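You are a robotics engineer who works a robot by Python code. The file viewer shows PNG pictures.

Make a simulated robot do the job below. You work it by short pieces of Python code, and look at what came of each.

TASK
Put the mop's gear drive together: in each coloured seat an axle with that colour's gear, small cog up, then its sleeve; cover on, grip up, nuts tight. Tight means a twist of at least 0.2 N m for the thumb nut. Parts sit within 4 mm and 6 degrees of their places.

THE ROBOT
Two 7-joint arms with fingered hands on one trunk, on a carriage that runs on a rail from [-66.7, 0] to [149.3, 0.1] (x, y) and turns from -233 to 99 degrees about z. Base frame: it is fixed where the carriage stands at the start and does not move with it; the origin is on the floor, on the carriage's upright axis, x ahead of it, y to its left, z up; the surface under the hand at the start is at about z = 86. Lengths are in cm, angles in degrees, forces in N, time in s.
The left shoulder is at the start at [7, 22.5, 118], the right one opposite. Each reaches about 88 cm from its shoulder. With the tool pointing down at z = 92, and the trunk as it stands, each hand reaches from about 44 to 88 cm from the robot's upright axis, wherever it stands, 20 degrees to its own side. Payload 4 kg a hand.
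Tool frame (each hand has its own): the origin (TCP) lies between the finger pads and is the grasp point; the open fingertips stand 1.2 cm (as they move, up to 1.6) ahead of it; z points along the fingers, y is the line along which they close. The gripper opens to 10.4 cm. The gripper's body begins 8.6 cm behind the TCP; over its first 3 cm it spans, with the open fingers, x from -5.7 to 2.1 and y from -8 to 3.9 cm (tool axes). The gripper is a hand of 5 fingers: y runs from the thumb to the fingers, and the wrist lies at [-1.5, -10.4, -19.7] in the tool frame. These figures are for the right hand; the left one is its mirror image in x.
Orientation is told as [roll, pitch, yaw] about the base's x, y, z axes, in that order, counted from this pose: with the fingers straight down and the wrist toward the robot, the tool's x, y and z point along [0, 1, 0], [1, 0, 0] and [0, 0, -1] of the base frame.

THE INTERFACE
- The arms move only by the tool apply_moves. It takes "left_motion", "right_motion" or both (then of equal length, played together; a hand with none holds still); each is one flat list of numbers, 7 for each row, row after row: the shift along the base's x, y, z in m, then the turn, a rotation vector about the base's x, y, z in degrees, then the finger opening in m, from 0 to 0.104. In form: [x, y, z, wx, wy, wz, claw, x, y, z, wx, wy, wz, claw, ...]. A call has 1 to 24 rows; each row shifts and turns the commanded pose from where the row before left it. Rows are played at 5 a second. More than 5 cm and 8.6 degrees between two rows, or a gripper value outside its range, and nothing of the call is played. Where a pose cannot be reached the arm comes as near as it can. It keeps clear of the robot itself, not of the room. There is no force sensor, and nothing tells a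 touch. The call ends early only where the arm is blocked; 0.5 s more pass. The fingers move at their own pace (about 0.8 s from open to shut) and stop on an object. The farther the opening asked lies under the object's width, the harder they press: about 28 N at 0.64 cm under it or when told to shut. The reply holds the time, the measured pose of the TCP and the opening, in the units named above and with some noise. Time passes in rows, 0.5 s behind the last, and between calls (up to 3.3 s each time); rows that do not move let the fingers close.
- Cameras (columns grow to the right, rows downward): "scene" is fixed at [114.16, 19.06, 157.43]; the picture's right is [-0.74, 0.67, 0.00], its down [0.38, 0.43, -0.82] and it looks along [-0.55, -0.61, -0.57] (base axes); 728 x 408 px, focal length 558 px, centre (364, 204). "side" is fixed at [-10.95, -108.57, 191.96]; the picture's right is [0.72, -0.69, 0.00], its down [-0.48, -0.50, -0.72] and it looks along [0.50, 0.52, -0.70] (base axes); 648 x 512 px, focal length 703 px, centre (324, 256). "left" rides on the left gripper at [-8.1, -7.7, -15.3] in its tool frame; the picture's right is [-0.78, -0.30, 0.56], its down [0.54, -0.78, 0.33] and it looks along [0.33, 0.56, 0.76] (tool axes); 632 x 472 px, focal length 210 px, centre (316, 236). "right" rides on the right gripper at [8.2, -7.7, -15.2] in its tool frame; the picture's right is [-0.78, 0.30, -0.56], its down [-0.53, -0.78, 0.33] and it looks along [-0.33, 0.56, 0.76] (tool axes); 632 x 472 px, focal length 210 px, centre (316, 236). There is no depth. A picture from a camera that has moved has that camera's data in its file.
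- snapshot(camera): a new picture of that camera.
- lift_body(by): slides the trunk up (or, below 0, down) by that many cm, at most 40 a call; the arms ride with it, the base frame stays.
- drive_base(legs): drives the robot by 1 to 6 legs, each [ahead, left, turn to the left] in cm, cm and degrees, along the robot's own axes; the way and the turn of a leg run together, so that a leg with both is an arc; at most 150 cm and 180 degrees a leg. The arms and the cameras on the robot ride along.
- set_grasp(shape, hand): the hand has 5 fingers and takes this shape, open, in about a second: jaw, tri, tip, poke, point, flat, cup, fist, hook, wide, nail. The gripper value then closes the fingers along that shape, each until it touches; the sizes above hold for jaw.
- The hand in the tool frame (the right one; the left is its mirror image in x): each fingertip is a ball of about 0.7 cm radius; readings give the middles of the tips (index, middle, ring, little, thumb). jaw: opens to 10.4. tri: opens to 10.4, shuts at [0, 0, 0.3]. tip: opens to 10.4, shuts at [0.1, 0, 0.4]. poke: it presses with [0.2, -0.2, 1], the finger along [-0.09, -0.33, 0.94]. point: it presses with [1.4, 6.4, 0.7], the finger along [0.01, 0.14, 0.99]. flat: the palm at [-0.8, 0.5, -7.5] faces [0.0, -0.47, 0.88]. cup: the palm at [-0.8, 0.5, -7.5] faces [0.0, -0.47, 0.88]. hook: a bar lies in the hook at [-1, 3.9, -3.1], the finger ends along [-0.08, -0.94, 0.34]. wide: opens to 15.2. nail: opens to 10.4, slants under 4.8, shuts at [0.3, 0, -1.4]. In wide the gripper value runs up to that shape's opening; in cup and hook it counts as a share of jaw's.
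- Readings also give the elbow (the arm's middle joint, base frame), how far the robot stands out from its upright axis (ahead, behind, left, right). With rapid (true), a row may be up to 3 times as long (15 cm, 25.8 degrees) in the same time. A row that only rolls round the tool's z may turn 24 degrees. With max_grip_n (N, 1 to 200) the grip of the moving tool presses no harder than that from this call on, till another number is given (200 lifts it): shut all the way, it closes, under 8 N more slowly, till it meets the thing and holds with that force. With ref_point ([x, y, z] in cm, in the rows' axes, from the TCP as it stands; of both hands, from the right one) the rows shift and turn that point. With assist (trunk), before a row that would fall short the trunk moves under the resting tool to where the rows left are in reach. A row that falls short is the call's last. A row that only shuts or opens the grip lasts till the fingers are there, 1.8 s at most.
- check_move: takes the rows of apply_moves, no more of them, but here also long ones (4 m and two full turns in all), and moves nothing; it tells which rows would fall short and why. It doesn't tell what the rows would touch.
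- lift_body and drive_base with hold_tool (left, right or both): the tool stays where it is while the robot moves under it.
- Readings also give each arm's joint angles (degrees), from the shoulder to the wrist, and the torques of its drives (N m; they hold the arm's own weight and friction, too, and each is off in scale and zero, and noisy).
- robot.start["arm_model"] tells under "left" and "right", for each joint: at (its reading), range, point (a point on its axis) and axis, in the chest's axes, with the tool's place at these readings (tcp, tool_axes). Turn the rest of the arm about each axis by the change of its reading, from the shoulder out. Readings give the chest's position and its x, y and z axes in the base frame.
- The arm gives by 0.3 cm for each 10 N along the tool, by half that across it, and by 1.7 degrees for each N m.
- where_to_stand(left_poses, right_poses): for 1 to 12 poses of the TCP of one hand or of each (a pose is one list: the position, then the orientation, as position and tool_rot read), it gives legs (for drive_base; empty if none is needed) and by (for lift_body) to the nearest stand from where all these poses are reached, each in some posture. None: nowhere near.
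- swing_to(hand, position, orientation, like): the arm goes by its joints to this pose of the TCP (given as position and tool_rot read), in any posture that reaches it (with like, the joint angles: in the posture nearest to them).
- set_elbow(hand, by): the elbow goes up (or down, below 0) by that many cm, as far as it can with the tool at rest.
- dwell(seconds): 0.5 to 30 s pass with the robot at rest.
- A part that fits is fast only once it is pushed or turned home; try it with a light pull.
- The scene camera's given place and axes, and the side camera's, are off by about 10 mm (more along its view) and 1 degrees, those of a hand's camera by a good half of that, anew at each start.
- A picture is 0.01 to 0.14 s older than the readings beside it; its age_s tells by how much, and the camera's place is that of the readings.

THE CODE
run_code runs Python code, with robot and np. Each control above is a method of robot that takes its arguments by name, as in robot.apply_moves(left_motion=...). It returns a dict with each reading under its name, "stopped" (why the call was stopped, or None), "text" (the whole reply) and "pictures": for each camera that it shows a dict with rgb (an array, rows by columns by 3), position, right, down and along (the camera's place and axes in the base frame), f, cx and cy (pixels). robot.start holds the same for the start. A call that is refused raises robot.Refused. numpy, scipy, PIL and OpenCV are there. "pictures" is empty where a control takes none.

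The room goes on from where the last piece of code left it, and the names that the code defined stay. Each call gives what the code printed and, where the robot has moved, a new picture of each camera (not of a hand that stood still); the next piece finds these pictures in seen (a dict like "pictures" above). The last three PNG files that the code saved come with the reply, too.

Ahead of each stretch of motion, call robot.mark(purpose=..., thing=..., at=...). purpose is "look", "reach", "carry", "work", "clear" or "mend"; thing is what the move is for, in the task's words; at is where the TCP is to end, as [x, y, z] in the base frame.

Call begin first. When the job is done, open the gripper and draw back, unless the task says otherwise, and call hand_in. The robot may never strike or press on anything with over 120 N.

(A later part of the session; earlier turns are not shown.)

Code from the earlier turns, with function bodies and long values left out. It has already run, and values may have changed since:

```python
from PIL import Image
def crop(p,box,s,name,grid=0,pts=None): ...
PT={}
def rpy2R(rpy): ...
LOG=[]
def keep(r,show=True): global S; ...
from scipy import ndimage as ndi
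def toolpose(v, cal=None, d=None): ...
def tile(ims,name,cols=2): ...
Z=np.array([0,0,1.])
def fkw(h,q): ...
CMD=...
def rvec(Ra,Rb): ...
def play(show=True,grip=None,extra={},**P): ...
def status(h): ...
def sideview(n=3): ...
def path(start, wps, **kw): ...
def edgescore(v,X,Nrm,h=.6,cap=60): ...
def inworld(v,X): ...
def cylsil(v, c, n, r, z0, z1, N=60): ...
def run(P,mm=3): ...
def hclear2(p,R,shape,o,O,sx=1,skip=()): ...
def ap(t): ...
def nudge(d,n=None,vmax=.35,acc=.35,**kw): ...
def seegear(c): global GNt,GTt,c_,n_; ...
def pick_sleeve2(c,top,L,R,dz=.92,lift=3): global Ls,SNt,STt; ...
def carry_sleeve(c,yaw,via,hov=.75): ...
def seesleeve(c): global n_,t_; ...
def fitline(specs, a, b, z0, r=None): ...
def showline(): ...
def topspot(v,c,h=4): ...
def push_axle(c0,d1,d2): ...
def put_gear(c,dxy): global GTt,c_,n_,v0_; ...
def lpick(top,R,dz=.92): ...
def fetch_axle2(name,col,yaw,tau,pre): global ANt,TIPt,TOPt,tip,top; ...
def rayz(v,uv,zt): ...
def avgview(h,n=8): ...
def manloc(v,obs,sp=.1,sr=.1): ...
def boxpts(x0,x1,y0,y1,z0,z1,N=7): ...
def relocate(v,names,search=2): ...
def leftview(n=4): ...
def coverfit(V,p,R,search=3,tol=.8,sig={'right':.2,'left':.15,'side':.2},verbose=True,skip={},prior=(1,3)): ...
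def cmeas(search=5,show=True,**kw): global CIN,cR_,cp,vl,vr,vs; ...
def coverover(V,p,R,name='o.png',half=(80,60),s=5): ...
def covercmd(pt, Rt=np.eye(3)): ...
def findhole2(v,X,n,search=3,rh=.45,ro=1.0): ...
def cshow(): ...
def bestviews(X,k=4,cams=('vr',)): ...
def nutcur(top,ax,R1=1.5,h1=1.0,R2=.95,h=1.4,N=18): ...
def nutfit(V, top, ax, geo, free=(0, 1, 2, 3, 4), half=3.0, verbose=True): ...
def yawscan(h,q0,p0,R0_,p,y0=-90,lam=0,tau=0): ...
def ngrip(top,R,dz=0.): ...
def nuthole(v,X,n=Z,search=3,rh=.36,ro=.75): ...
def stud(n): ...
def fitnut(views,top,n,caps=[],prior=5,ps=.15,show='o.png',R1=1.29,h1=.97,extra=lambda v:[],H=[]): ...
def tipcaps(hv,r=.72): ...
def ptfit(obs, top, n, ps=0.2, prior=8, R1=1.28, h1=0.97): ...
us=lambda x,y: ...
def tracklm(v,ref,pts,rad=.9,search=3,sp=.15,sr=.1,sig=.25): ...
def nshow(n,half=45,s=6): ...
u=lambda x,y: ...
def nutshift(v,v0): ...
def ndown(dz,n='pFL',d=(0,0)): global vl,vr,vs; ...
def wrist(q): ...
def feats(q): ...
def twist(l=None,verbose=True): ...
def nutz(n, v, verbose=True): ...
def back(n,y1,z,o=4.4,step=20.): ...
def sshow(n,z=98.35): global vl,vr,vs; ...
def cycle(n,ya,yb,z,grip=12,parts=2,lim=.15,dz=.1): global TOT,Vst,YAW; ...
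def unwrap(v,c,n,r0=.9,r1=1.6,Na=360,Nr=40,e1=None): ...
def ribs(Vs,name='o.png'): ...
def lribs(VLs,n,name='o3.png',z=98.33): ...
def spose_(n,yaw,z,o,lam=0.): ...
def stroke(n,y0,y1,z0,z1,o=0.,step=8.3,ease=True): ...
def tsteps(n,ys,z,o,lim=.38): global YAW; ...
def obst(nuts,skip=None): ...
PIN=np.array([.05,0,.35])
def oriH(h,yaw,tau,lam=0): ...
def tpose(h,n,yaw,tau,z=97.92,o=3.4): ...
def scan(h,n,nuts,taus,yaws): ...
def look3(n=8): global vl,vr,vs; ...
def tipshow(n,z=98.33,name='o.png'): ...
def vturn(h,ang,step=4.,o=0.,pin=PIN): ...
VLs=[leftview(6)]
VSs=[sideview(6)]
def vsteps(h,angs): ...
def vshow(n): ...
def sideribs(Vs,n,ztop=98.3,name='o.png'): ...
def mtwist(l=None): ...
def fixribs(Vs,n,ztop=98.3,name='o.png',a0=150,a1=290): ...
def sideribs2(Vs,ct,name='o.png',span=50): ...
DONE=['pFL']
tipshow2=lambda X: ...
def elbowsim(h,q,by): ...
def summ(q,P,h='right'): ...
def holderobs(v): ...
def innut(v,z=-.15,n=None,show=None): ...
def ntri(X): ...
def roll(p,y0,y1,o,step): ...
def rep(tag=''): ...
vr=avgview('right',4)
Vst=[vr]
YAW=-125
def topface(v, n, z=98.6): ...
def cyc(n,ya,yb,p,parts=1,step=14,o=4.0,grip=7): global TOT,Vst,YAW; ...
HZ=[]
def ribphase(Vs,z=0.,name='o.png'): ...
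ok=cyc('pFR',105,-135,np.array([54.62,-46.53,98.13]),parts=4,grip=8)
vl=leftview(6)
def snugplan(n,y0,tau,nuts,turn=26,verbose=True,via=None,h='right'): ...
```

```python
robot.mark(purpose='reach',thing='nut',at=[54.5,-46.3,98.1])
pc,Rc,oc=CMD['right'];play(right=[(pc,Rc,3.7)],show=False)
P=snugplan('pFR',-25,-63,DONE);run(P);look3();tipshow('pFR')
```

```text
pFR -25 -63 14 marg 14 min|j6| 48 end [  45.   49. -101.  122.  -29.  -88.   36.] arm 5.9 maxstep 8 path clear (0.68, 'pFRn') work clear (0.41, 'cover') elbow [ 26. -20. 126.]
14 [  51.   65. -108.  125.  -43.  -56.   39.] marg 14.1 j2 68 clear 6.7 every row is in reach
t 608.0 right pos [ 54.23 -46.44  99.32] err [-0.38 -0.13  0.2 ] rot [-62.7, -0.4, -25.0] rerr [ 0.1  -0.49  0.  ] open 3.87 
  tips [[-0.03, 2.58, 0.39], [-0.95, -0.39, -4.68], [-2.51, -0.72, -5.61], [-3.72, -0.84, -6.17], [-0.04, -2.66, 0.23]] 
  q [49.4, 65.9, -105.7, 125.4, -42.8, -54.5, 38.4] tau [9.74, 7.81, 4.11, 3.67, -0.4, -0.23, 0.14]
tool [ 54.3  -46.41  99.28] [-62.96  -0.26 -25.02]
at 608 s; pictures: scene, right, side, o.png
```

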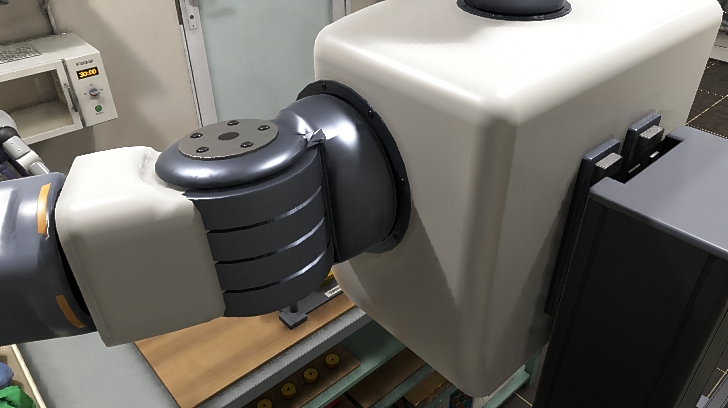

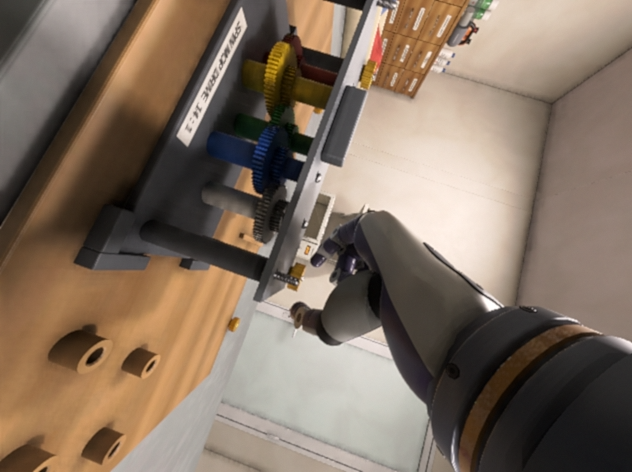

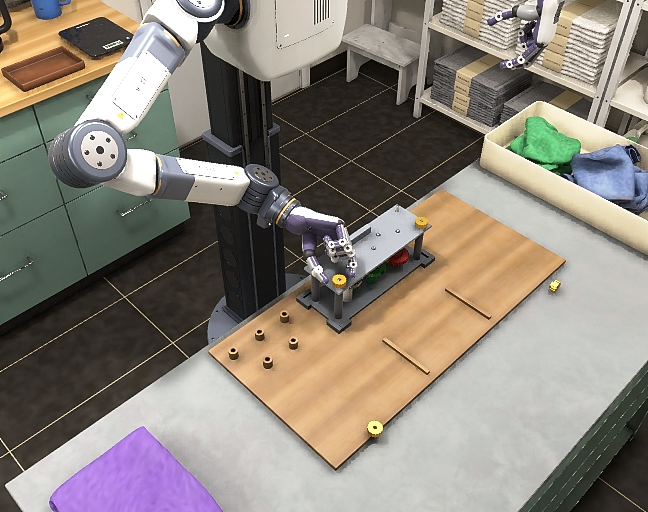

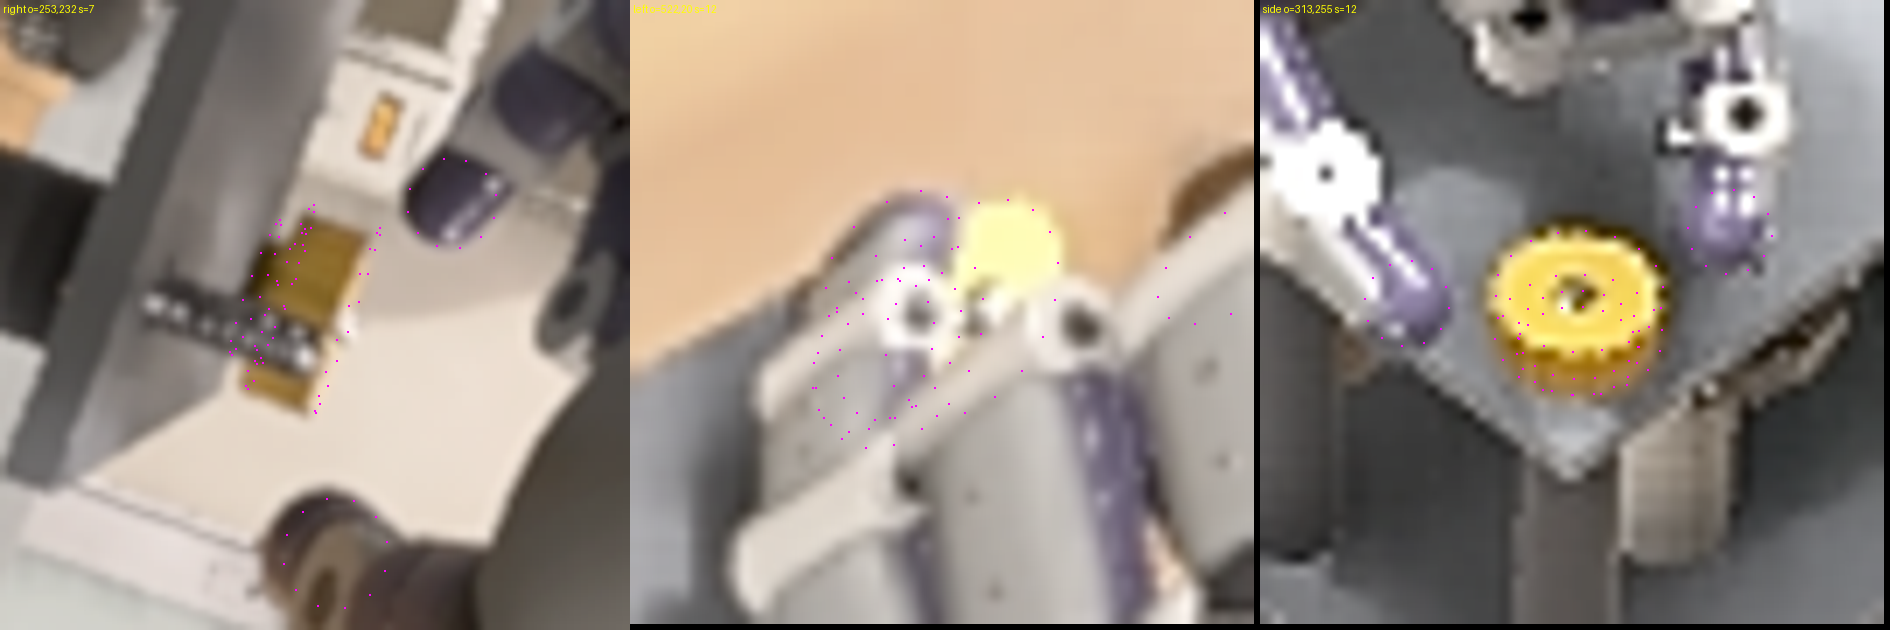

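```python
nudge([.22,.12,-1.3],vmax=.6,acc=.4,show=False);look3(6);tipshow('pFR',name='o2.png');print(mtwist())
def vsteps(h,angs,lim=.55):
    for a in angs:
        play(**{h:vturn(h,a)},show=False);T=np.array(S[h+'_fingertips'])[[0,4]];m=mtwist()
        print(a,'err',np.array(S[h+'_position'])-CMD[h][0],'rerr',rvec(CMD[h][1],rpy2R(S[h+'_tool_rot'])),T.tolist(),S[h+'_opening'],'M %.2f'%m,end=' ');_,f=twist()
        VLs.append(leftview(6));Vst.append(avgview('right',10));VSs.append(sideview(6))
        if m>lim or np.abs(T[:,0]).max()>.5 or S[h+'_opening']<1.3 or np.linalg.norm(f)>8: break
e=inworld(vr,PIN)-np.array([54.45,-46.57,97.85]);print('pinch off',e)
if np.abs(e).max()<.22:
    robot.mark(purpose='work',thing='nut',at=[54.6,-46.3,98.1])
    pc,Rc,oc=CMD['right'];play(right=[(pc,Rc,0.),(pc,Rc,0.)],grip=25);print(mtwist());VLs=[leftview(6)];Vst=[avgview('right',10)];VSs=[sideview(6)]
    vsteps('right',(8,8,8));vshow('pFR')
    v=Vst[0];v['tp'],v['tR']=toolpose(v);ct=np.array([.15,.06,.33]);sideribs2(Vst,ct,name='o3.png')
```

```text
tool [ 54.6  -46.23  98.03] [-62.91  -0.37 -25.02]
0.01361761602190083
pinch off [ 0.03  0.07 -0.03]
t 611.1 right pos [ 54.65 -46.38  98.05] err [-0.18 -0.19  0.23] rot [-62.8, -0.4, -25.0] rerr [ 0.01 -0.45  0.  ] open 1.55 
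  tips [[0.11, 1.5, 0.36], [-0.89, -0.32, -5.19], [-2.53, -0.72, -6.02], [-3.63, -0.75, -6.61], [0.01, -1.75, 0.36]] 
  q [47.9, 64.3, -105.7, 123.5, -44.3, -55.1, 39.5] tau [9.54, 6.46, 3.26, 4.6, -0.26, -0.23, 0.12]
-0.02364043413424345
8 err [-0.16 -0.11  0.18] rerr [-0.02 -0.58  0.5 ] [[0.11, 1.5, 0.36], [0.02, -1.82, 0.34]] 1.47 M 0.12 twist -0.00 Nm, side force (tool) [ 0.1 -0.6  0.3] d [ 0.1  -0.1  -0.01]
8 err [-0.15 -0.13  0.2 ] rerr [-0.1  -0.57  0.2 ] [[0.11, 1.5, 0.36], [-0.08, -1.8, 0.33]] 1.47 M 0.32 twist -0.07 Nm, side force (tool) [-0.9 -1.4  0.8] d [ 0.06 -0.38 -0.12]
8 err [-0.14 -0.2   0.29] rerr [ 0.1  -0.57  0.5 ] [[0.11, 1.5, 0.36], [-0.08, -1.8, 0.33]] 1.44 M 0.45 twist 0.13 Nm, side force (tool) [-0.  -1.8  0.9] d [ 0.2  -0.41  0.07]
86.5 78.9 70.8 63.0
at 614 s; pictures: scene, right, side, o2.png, o.png, o3.png
```

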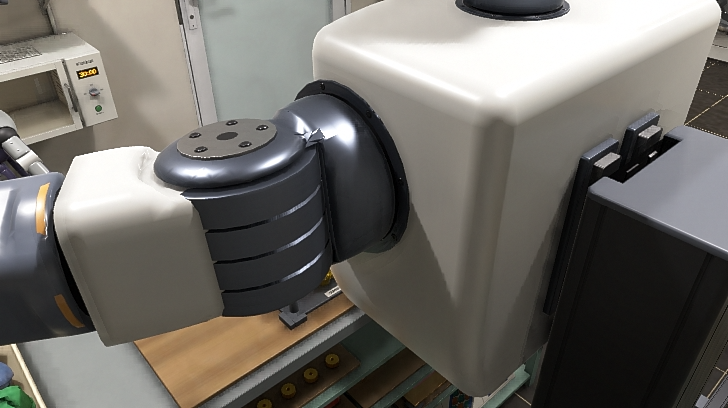

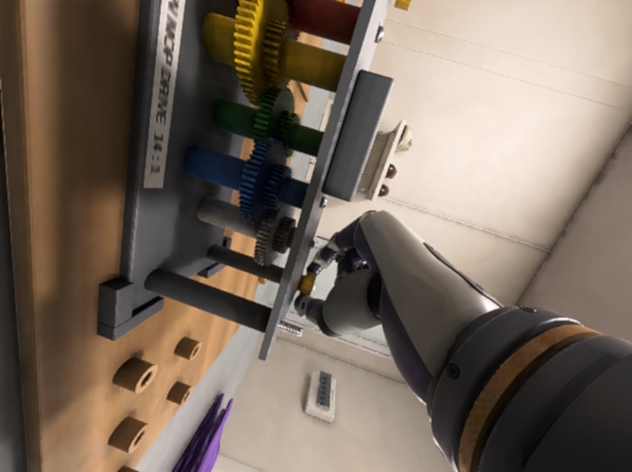

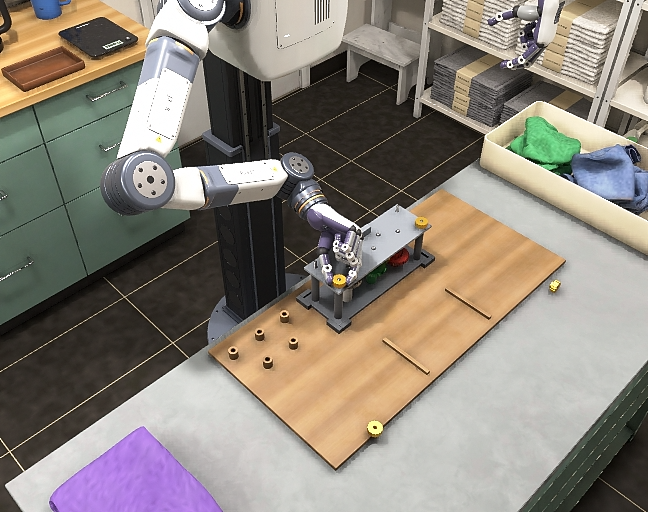

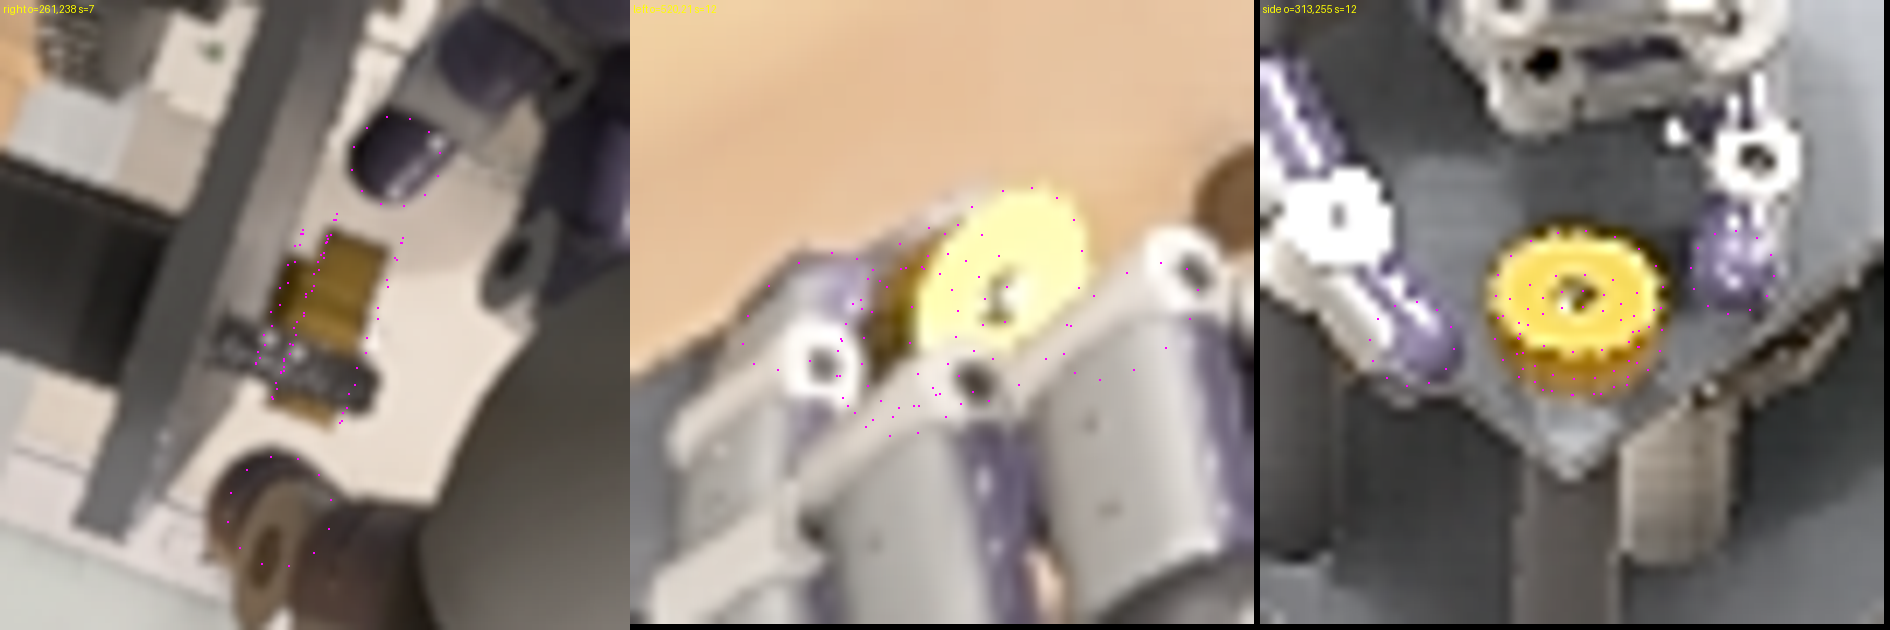

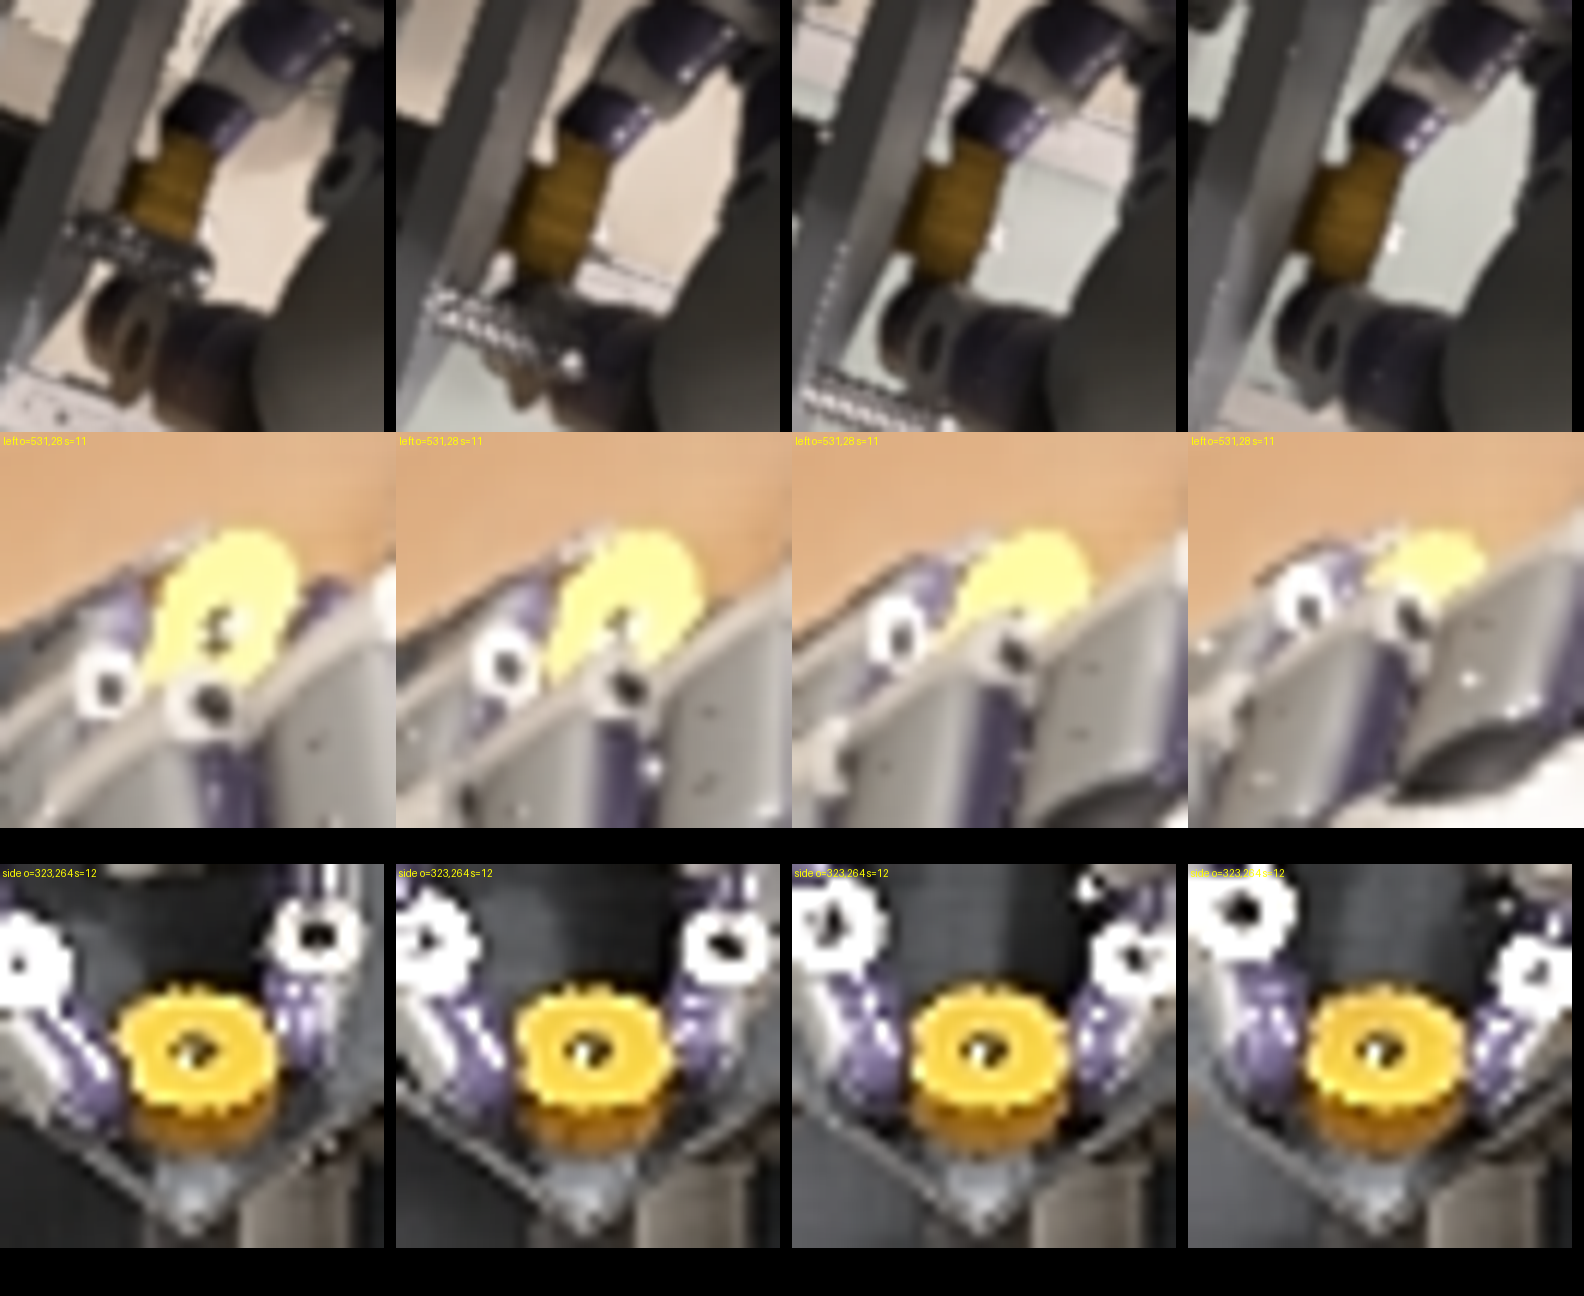

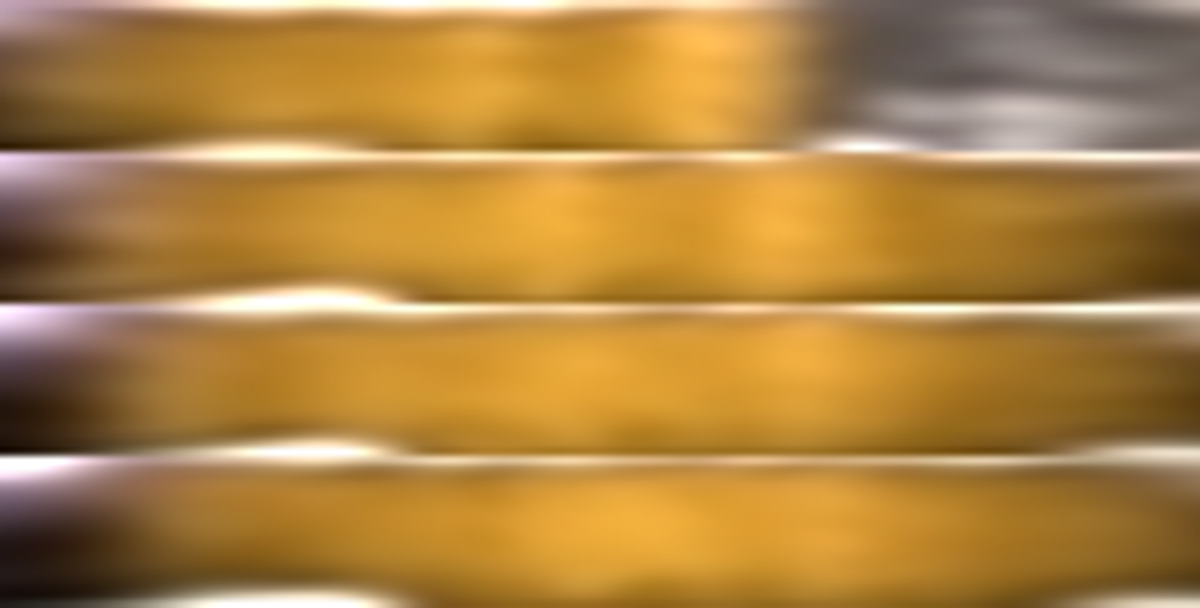

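```python
vsteps('right',(8,));vshow('pFR');sideribs2(Vst,ct,name='o3.png')
```

```text
8 err [-0.12 -0.19  0.3 ] rerr [-0.39 -0.5   0.5 ] [[0.11, 1.5, 0.36], [0.03, -1.97, 0.25]] 1.5 M 0.61 twist 0.11 Nm, side force (tool) [ 0.2 -2.6  1.3] d [ 0.37 -0.55  0.05]
86.5 78.9 70.8 63.0 55.1
at 615 s; pictures: scene, right, side, o.png, o3.png
```

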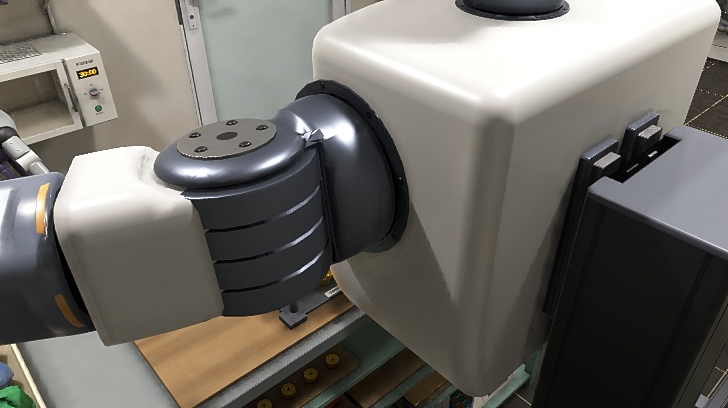

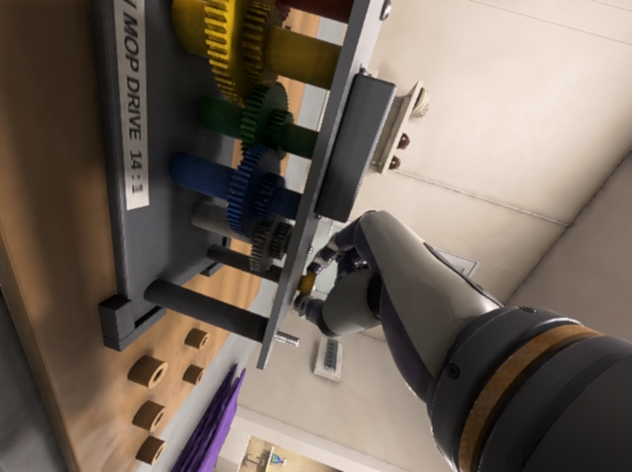

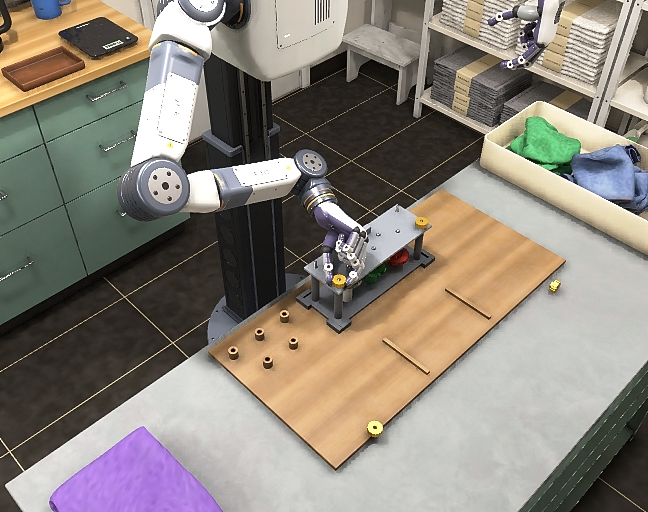

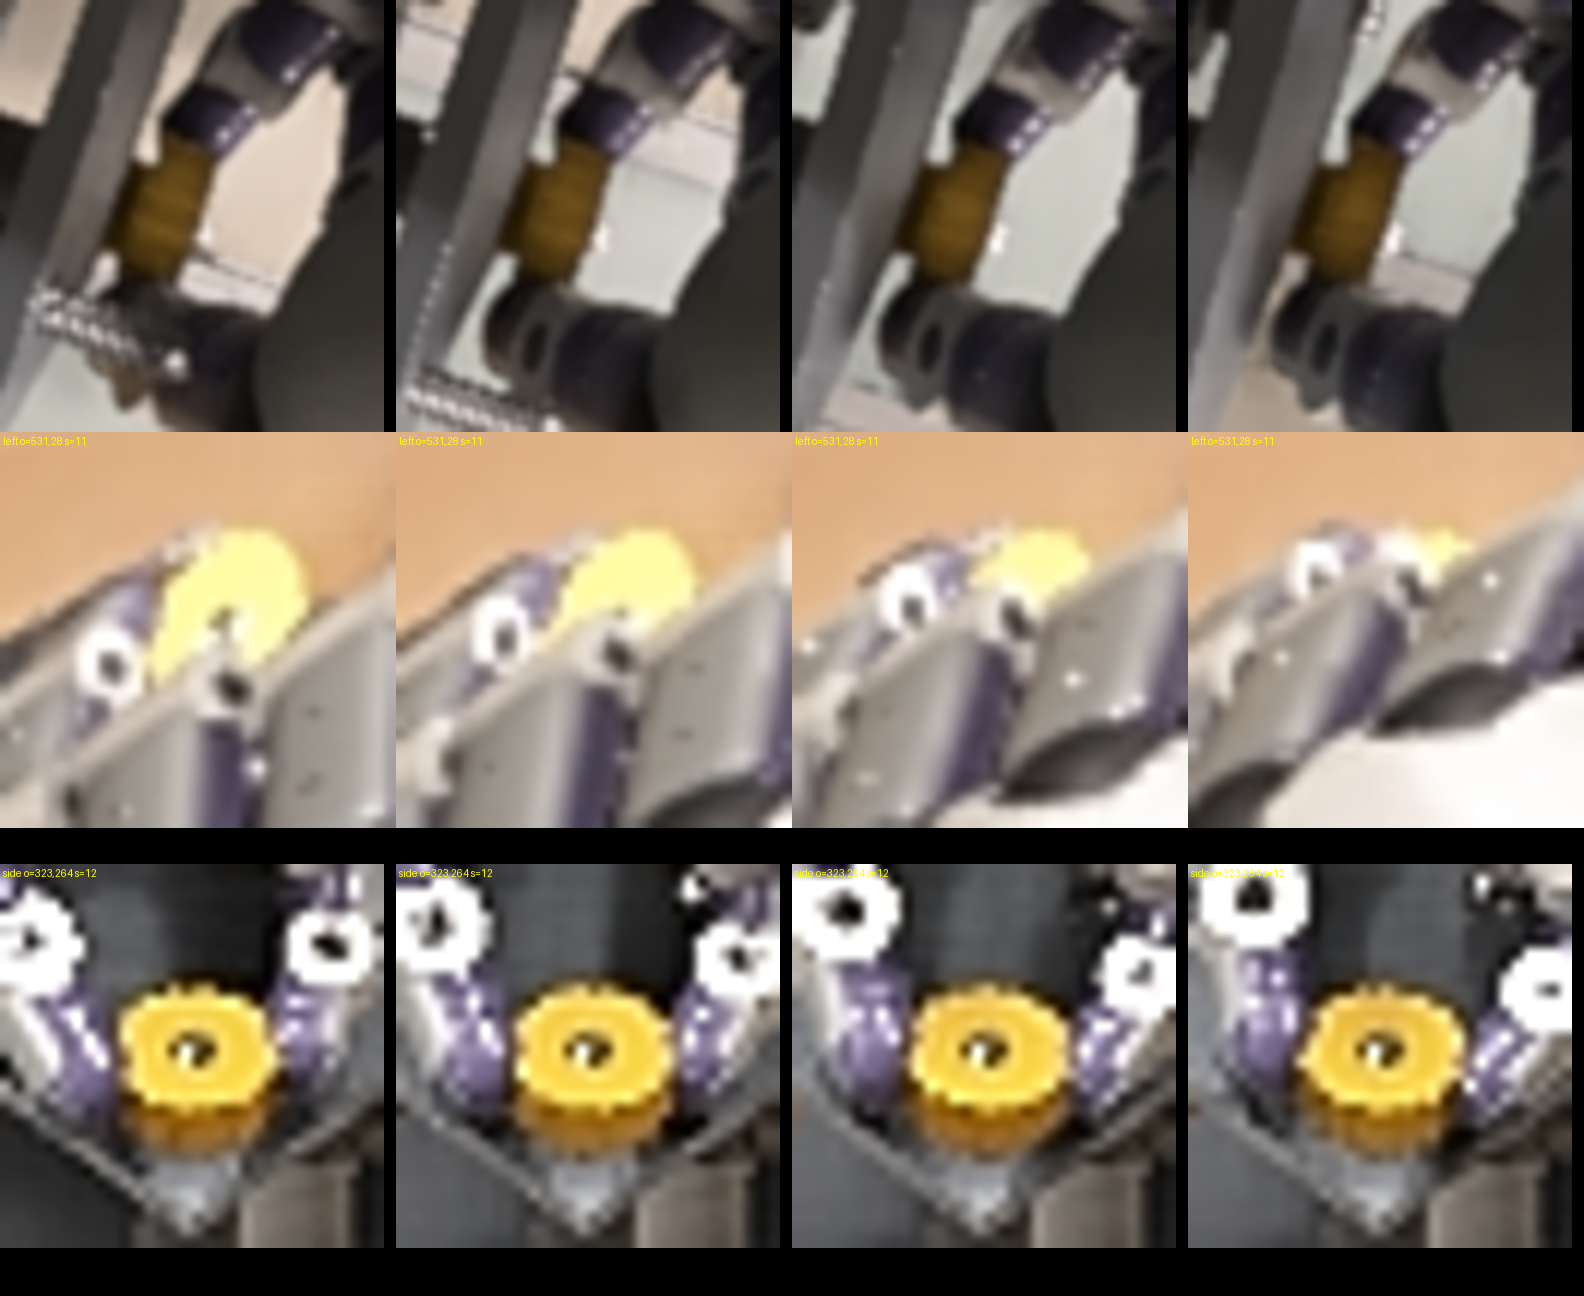

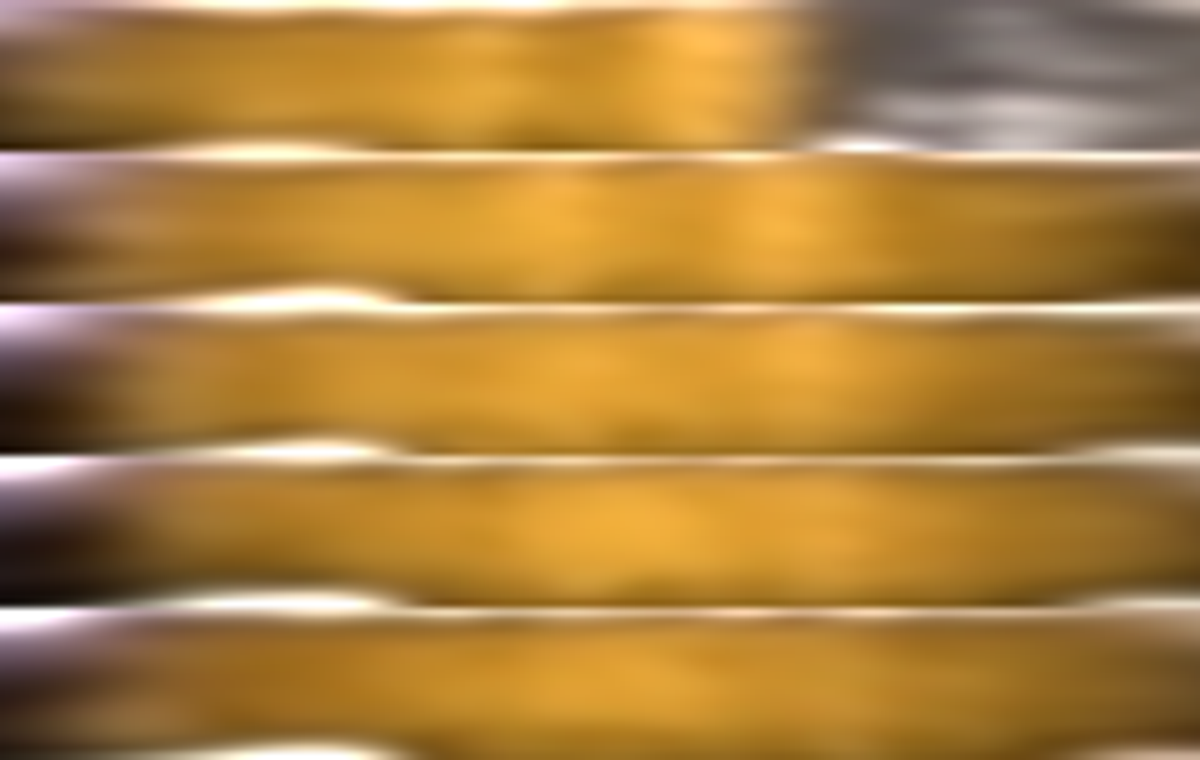

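```python
def outphase(Vs,n,z=98.3,name='o.png'):
    v=Vs[0];best=None
    for dx in np.arange(-.25,.26,.025):
        for dy in np.arange(-.25,.26,.025):
            c=np.array([PT[n][0]+dx,PT[n][1]+dy,z]);X,U,near=cylsil(v,c,Z,1.25,0,0,N=64);s=edgescore(v,X,U,h=.7,cap=200).mean()
            if best is None or s>best[0]: best=(s,c)
    c=best[1];print(c);rows=[];a=np.arange(360)
    for v in Vs:
        I=unwrap(v,c,Z,.9,1.7);rows.append(I);d=I[10:28,:,1].mean(0);d=d-ndi.gaussian_filter1d(d,9,mode='wrap');o=[]
        for c_ in(35,125,215,305):
            w=np.exp(-(((a-c_+180)%360-180)/32.)**2);f=(d*w*np.exp(-16j*np.radians(a))).sum()/w.sum();o.append('%.1f(%.1f)'%(-np.degrees(np.angle(f))/16,abs(f)))
        print(o)
    im=Image.fromarray(np.clip(np.concatenate(rows),0,255).astype(np.uint8));im.resize((360*4,im.height*4),Image.BICUBIC).save(name)
outphase(VSs,'pFR')
tile([crop(v['rgb'],(329,272,350,291),16,None) for v in VSs],'o2.png',cols=5)
tile([crop((255*(v['rgb']/255.)**.6).astype(np.uint8),(296,266,322,300),12,None) for v in Vst],'o3.png',cols=5)
```

```text
[ 54.44 -46.55  98.3 ]
['-5.2(11.1)', '-9.9(7.8)', '-6.1(10.8)', '-7.5(4.9)']
['-7.0(15.4)', '8.3(2.2)', '-10.5(7.7)', '-11.0(7.1)']
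['10.0(9.5)', '0.6(3.7)', '7.3(5.9)', '4.9(3.6)']
['0.1(6.4)', '-5.5(3.1)', '-2.1(8.8)', '1.7(6.1)']
['-4.2(9.8)', '9.4(6.9)', '-6.6(8.9)', '-4.8(7.5)']
at 615 s; pictures: o.png, o2.png, o3.png
```

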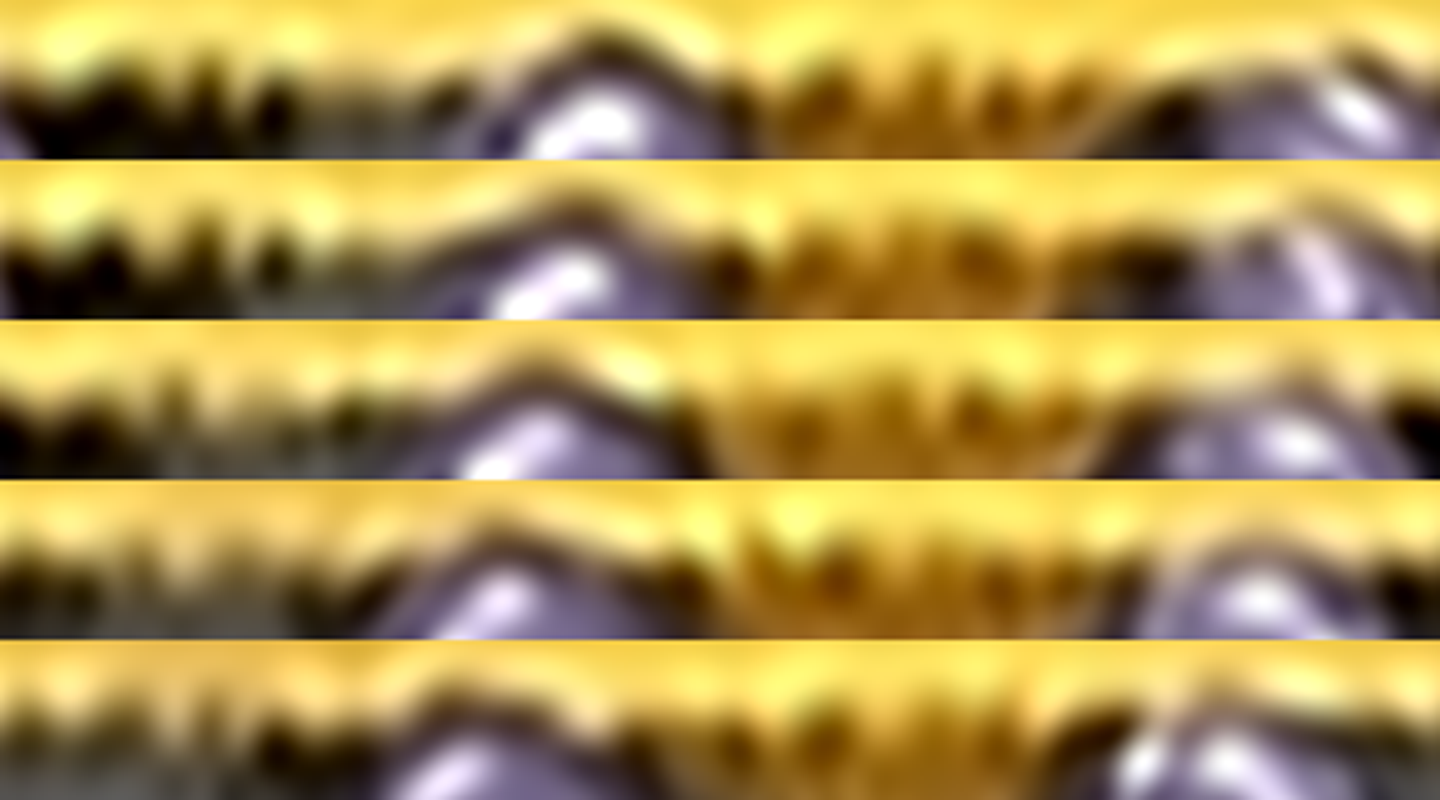

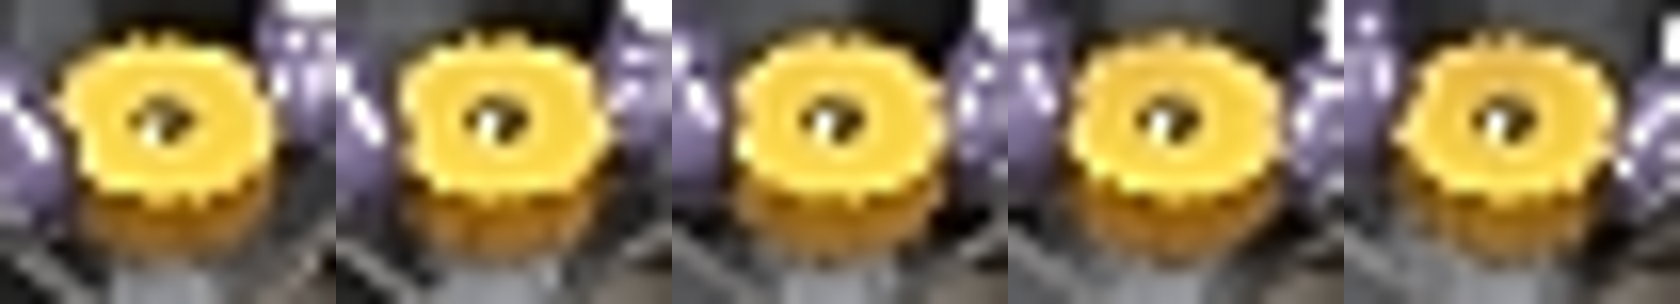

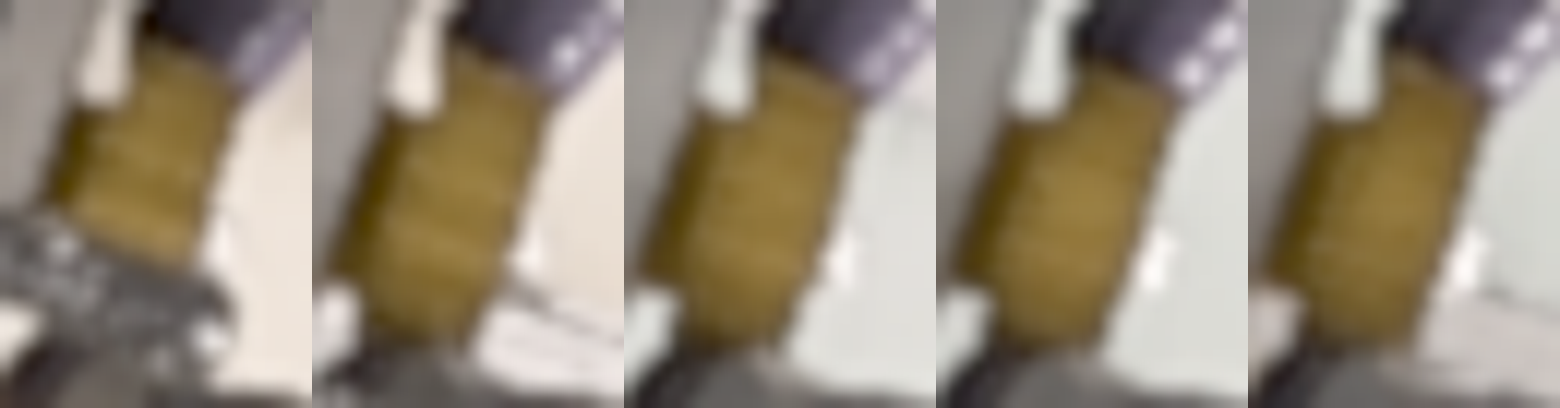

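```python
import inspect
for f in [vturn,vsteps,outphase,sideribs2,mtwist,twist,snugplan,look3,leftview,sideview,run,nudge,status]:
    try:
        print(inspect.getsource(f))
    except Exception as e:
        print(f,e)
status()
```

```text
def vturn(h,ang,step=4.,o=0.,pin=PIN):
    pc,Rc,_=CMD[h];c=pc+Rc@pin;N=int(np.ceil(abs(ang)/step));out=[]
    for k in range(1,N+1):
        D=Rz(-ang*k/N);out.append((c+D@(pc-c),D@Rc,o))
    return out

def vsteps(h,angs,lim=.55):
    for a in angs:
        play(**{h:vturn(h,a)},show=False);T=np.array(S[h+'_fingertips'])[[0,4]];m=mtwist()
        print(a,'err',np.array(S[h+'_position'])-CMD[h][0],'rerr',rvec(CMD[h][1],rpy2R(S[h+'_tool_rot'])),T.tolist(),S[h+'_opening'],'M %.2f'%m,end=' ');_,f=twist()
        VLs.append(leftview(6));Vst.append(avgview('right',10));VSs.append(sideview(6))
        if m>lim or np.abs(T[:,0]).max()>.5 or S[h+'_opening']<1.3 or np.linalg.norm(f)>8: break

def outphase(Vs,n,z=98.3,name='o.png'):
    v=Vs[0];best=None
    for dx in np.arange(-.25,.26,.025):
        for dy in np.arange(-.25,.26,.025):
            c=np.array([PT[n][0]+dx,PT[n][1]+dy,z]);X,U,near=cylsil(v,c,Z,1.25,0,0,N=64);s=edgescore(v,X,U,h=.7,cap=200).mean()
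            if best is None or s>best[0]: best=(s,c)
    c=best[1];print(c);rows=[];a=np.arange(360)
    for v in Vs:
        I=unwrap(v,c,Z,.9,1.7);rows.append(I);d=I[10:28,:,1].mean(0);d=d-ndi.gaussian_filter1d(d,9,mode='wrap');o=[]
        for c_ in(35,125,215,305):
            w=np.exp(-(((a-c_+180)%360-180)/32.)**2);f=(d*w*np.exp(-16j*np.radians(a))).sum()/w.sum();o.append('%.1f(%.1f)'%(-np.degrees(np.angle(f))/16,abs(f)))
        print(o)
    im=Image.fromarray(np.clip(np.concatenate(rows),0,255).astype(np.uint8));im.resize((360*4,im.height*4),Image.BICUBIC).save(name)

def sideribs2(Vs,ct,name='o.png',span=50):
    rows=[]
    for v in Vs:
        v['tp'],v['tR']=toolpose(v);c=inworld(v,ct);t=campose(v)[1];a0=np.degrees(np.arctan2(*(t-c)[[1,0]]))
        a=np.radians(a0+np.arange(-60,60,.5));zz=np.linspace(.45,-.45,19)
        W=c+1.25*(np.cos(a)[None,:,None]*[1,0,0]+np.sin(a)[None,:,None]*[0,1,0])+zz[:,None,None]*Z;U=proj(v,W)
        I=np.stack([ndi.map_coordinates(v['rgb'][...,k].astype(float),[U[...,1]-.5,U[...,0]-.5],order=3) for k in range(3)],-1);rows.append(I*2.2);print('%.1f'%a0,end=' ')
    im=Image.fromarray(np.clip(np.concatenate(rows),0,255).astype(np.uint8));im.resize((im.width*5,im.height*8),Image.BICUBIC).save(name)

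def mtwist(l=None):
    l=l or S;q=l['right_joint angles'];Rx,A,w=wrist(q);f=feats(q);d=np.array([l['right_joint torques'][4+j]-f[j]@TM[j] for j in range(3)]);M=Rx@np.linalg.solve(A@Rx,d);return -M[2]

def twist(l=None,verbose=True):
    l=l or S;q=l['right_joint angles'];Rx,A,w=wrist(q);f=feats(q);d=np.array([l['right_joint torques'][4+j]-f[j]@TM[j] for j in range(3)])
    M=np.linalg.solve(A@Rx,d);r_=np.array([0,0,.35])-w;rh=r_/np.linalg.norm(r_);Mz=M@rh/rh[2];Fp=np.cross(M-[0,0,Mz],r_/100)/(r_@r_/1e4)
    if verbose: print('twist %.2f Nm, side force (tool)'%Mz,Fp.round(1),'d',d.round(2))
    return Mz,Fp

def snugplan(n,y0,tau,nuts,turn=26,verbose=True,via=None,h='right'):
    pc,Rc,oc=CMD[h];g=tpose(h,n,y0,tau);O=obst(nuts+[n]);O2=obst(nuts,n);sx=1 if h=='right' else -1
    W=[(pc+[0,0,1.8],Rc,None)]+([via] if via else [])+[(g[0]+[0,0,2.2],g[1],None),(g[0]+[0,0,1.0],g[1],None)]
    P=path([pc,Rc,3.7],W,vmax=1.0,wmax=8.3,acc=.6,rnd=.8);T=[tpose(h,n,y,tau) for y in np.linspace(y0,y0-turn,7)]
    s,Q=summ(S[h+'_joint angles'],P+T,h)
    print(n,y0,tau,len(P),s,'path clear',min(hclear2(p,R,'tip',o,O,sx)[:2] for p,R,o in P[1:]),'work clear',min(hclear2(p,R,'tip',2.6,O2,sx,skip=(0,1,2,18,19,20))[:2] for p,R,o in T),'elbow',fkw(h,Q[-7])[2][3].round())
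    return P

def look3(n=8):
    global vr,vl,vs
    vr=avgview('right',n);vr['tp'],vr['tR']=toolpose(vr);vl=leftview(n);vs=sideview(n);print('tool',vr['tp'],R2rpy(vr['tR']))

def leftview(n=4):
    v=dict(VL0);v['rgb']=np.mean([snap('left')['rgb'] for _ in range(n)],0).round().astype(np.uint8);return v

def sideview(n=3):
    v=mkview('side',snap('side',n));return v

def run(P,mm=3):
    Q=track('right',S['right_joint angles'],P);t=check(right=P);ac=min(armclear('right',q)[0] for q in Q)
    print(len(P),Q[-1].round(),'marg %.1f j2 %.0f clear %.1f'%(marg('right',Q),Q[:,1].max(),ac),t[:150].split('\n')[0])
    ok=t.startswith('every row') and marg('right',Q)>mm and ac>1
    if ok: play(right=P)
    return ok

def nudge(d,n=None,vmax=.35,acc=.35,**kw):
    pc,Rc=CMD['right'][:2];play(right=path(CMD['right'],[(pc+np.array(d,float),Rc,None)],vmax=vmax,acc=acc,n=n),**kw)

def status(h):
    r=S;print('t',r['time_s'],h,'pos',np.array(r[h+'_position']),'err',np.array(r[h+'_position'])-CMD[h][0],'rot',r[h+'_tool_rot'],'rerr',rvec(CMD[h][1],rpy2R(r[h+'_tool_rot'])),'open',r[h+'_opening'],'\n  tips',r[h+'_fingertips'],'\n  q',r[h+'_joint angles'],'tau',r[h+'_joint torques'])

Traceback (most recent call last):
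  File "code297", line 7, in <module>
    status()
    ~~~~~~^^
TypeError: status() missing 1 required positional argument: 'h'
at 615 s; pictures: none, as the robot has not moved
```

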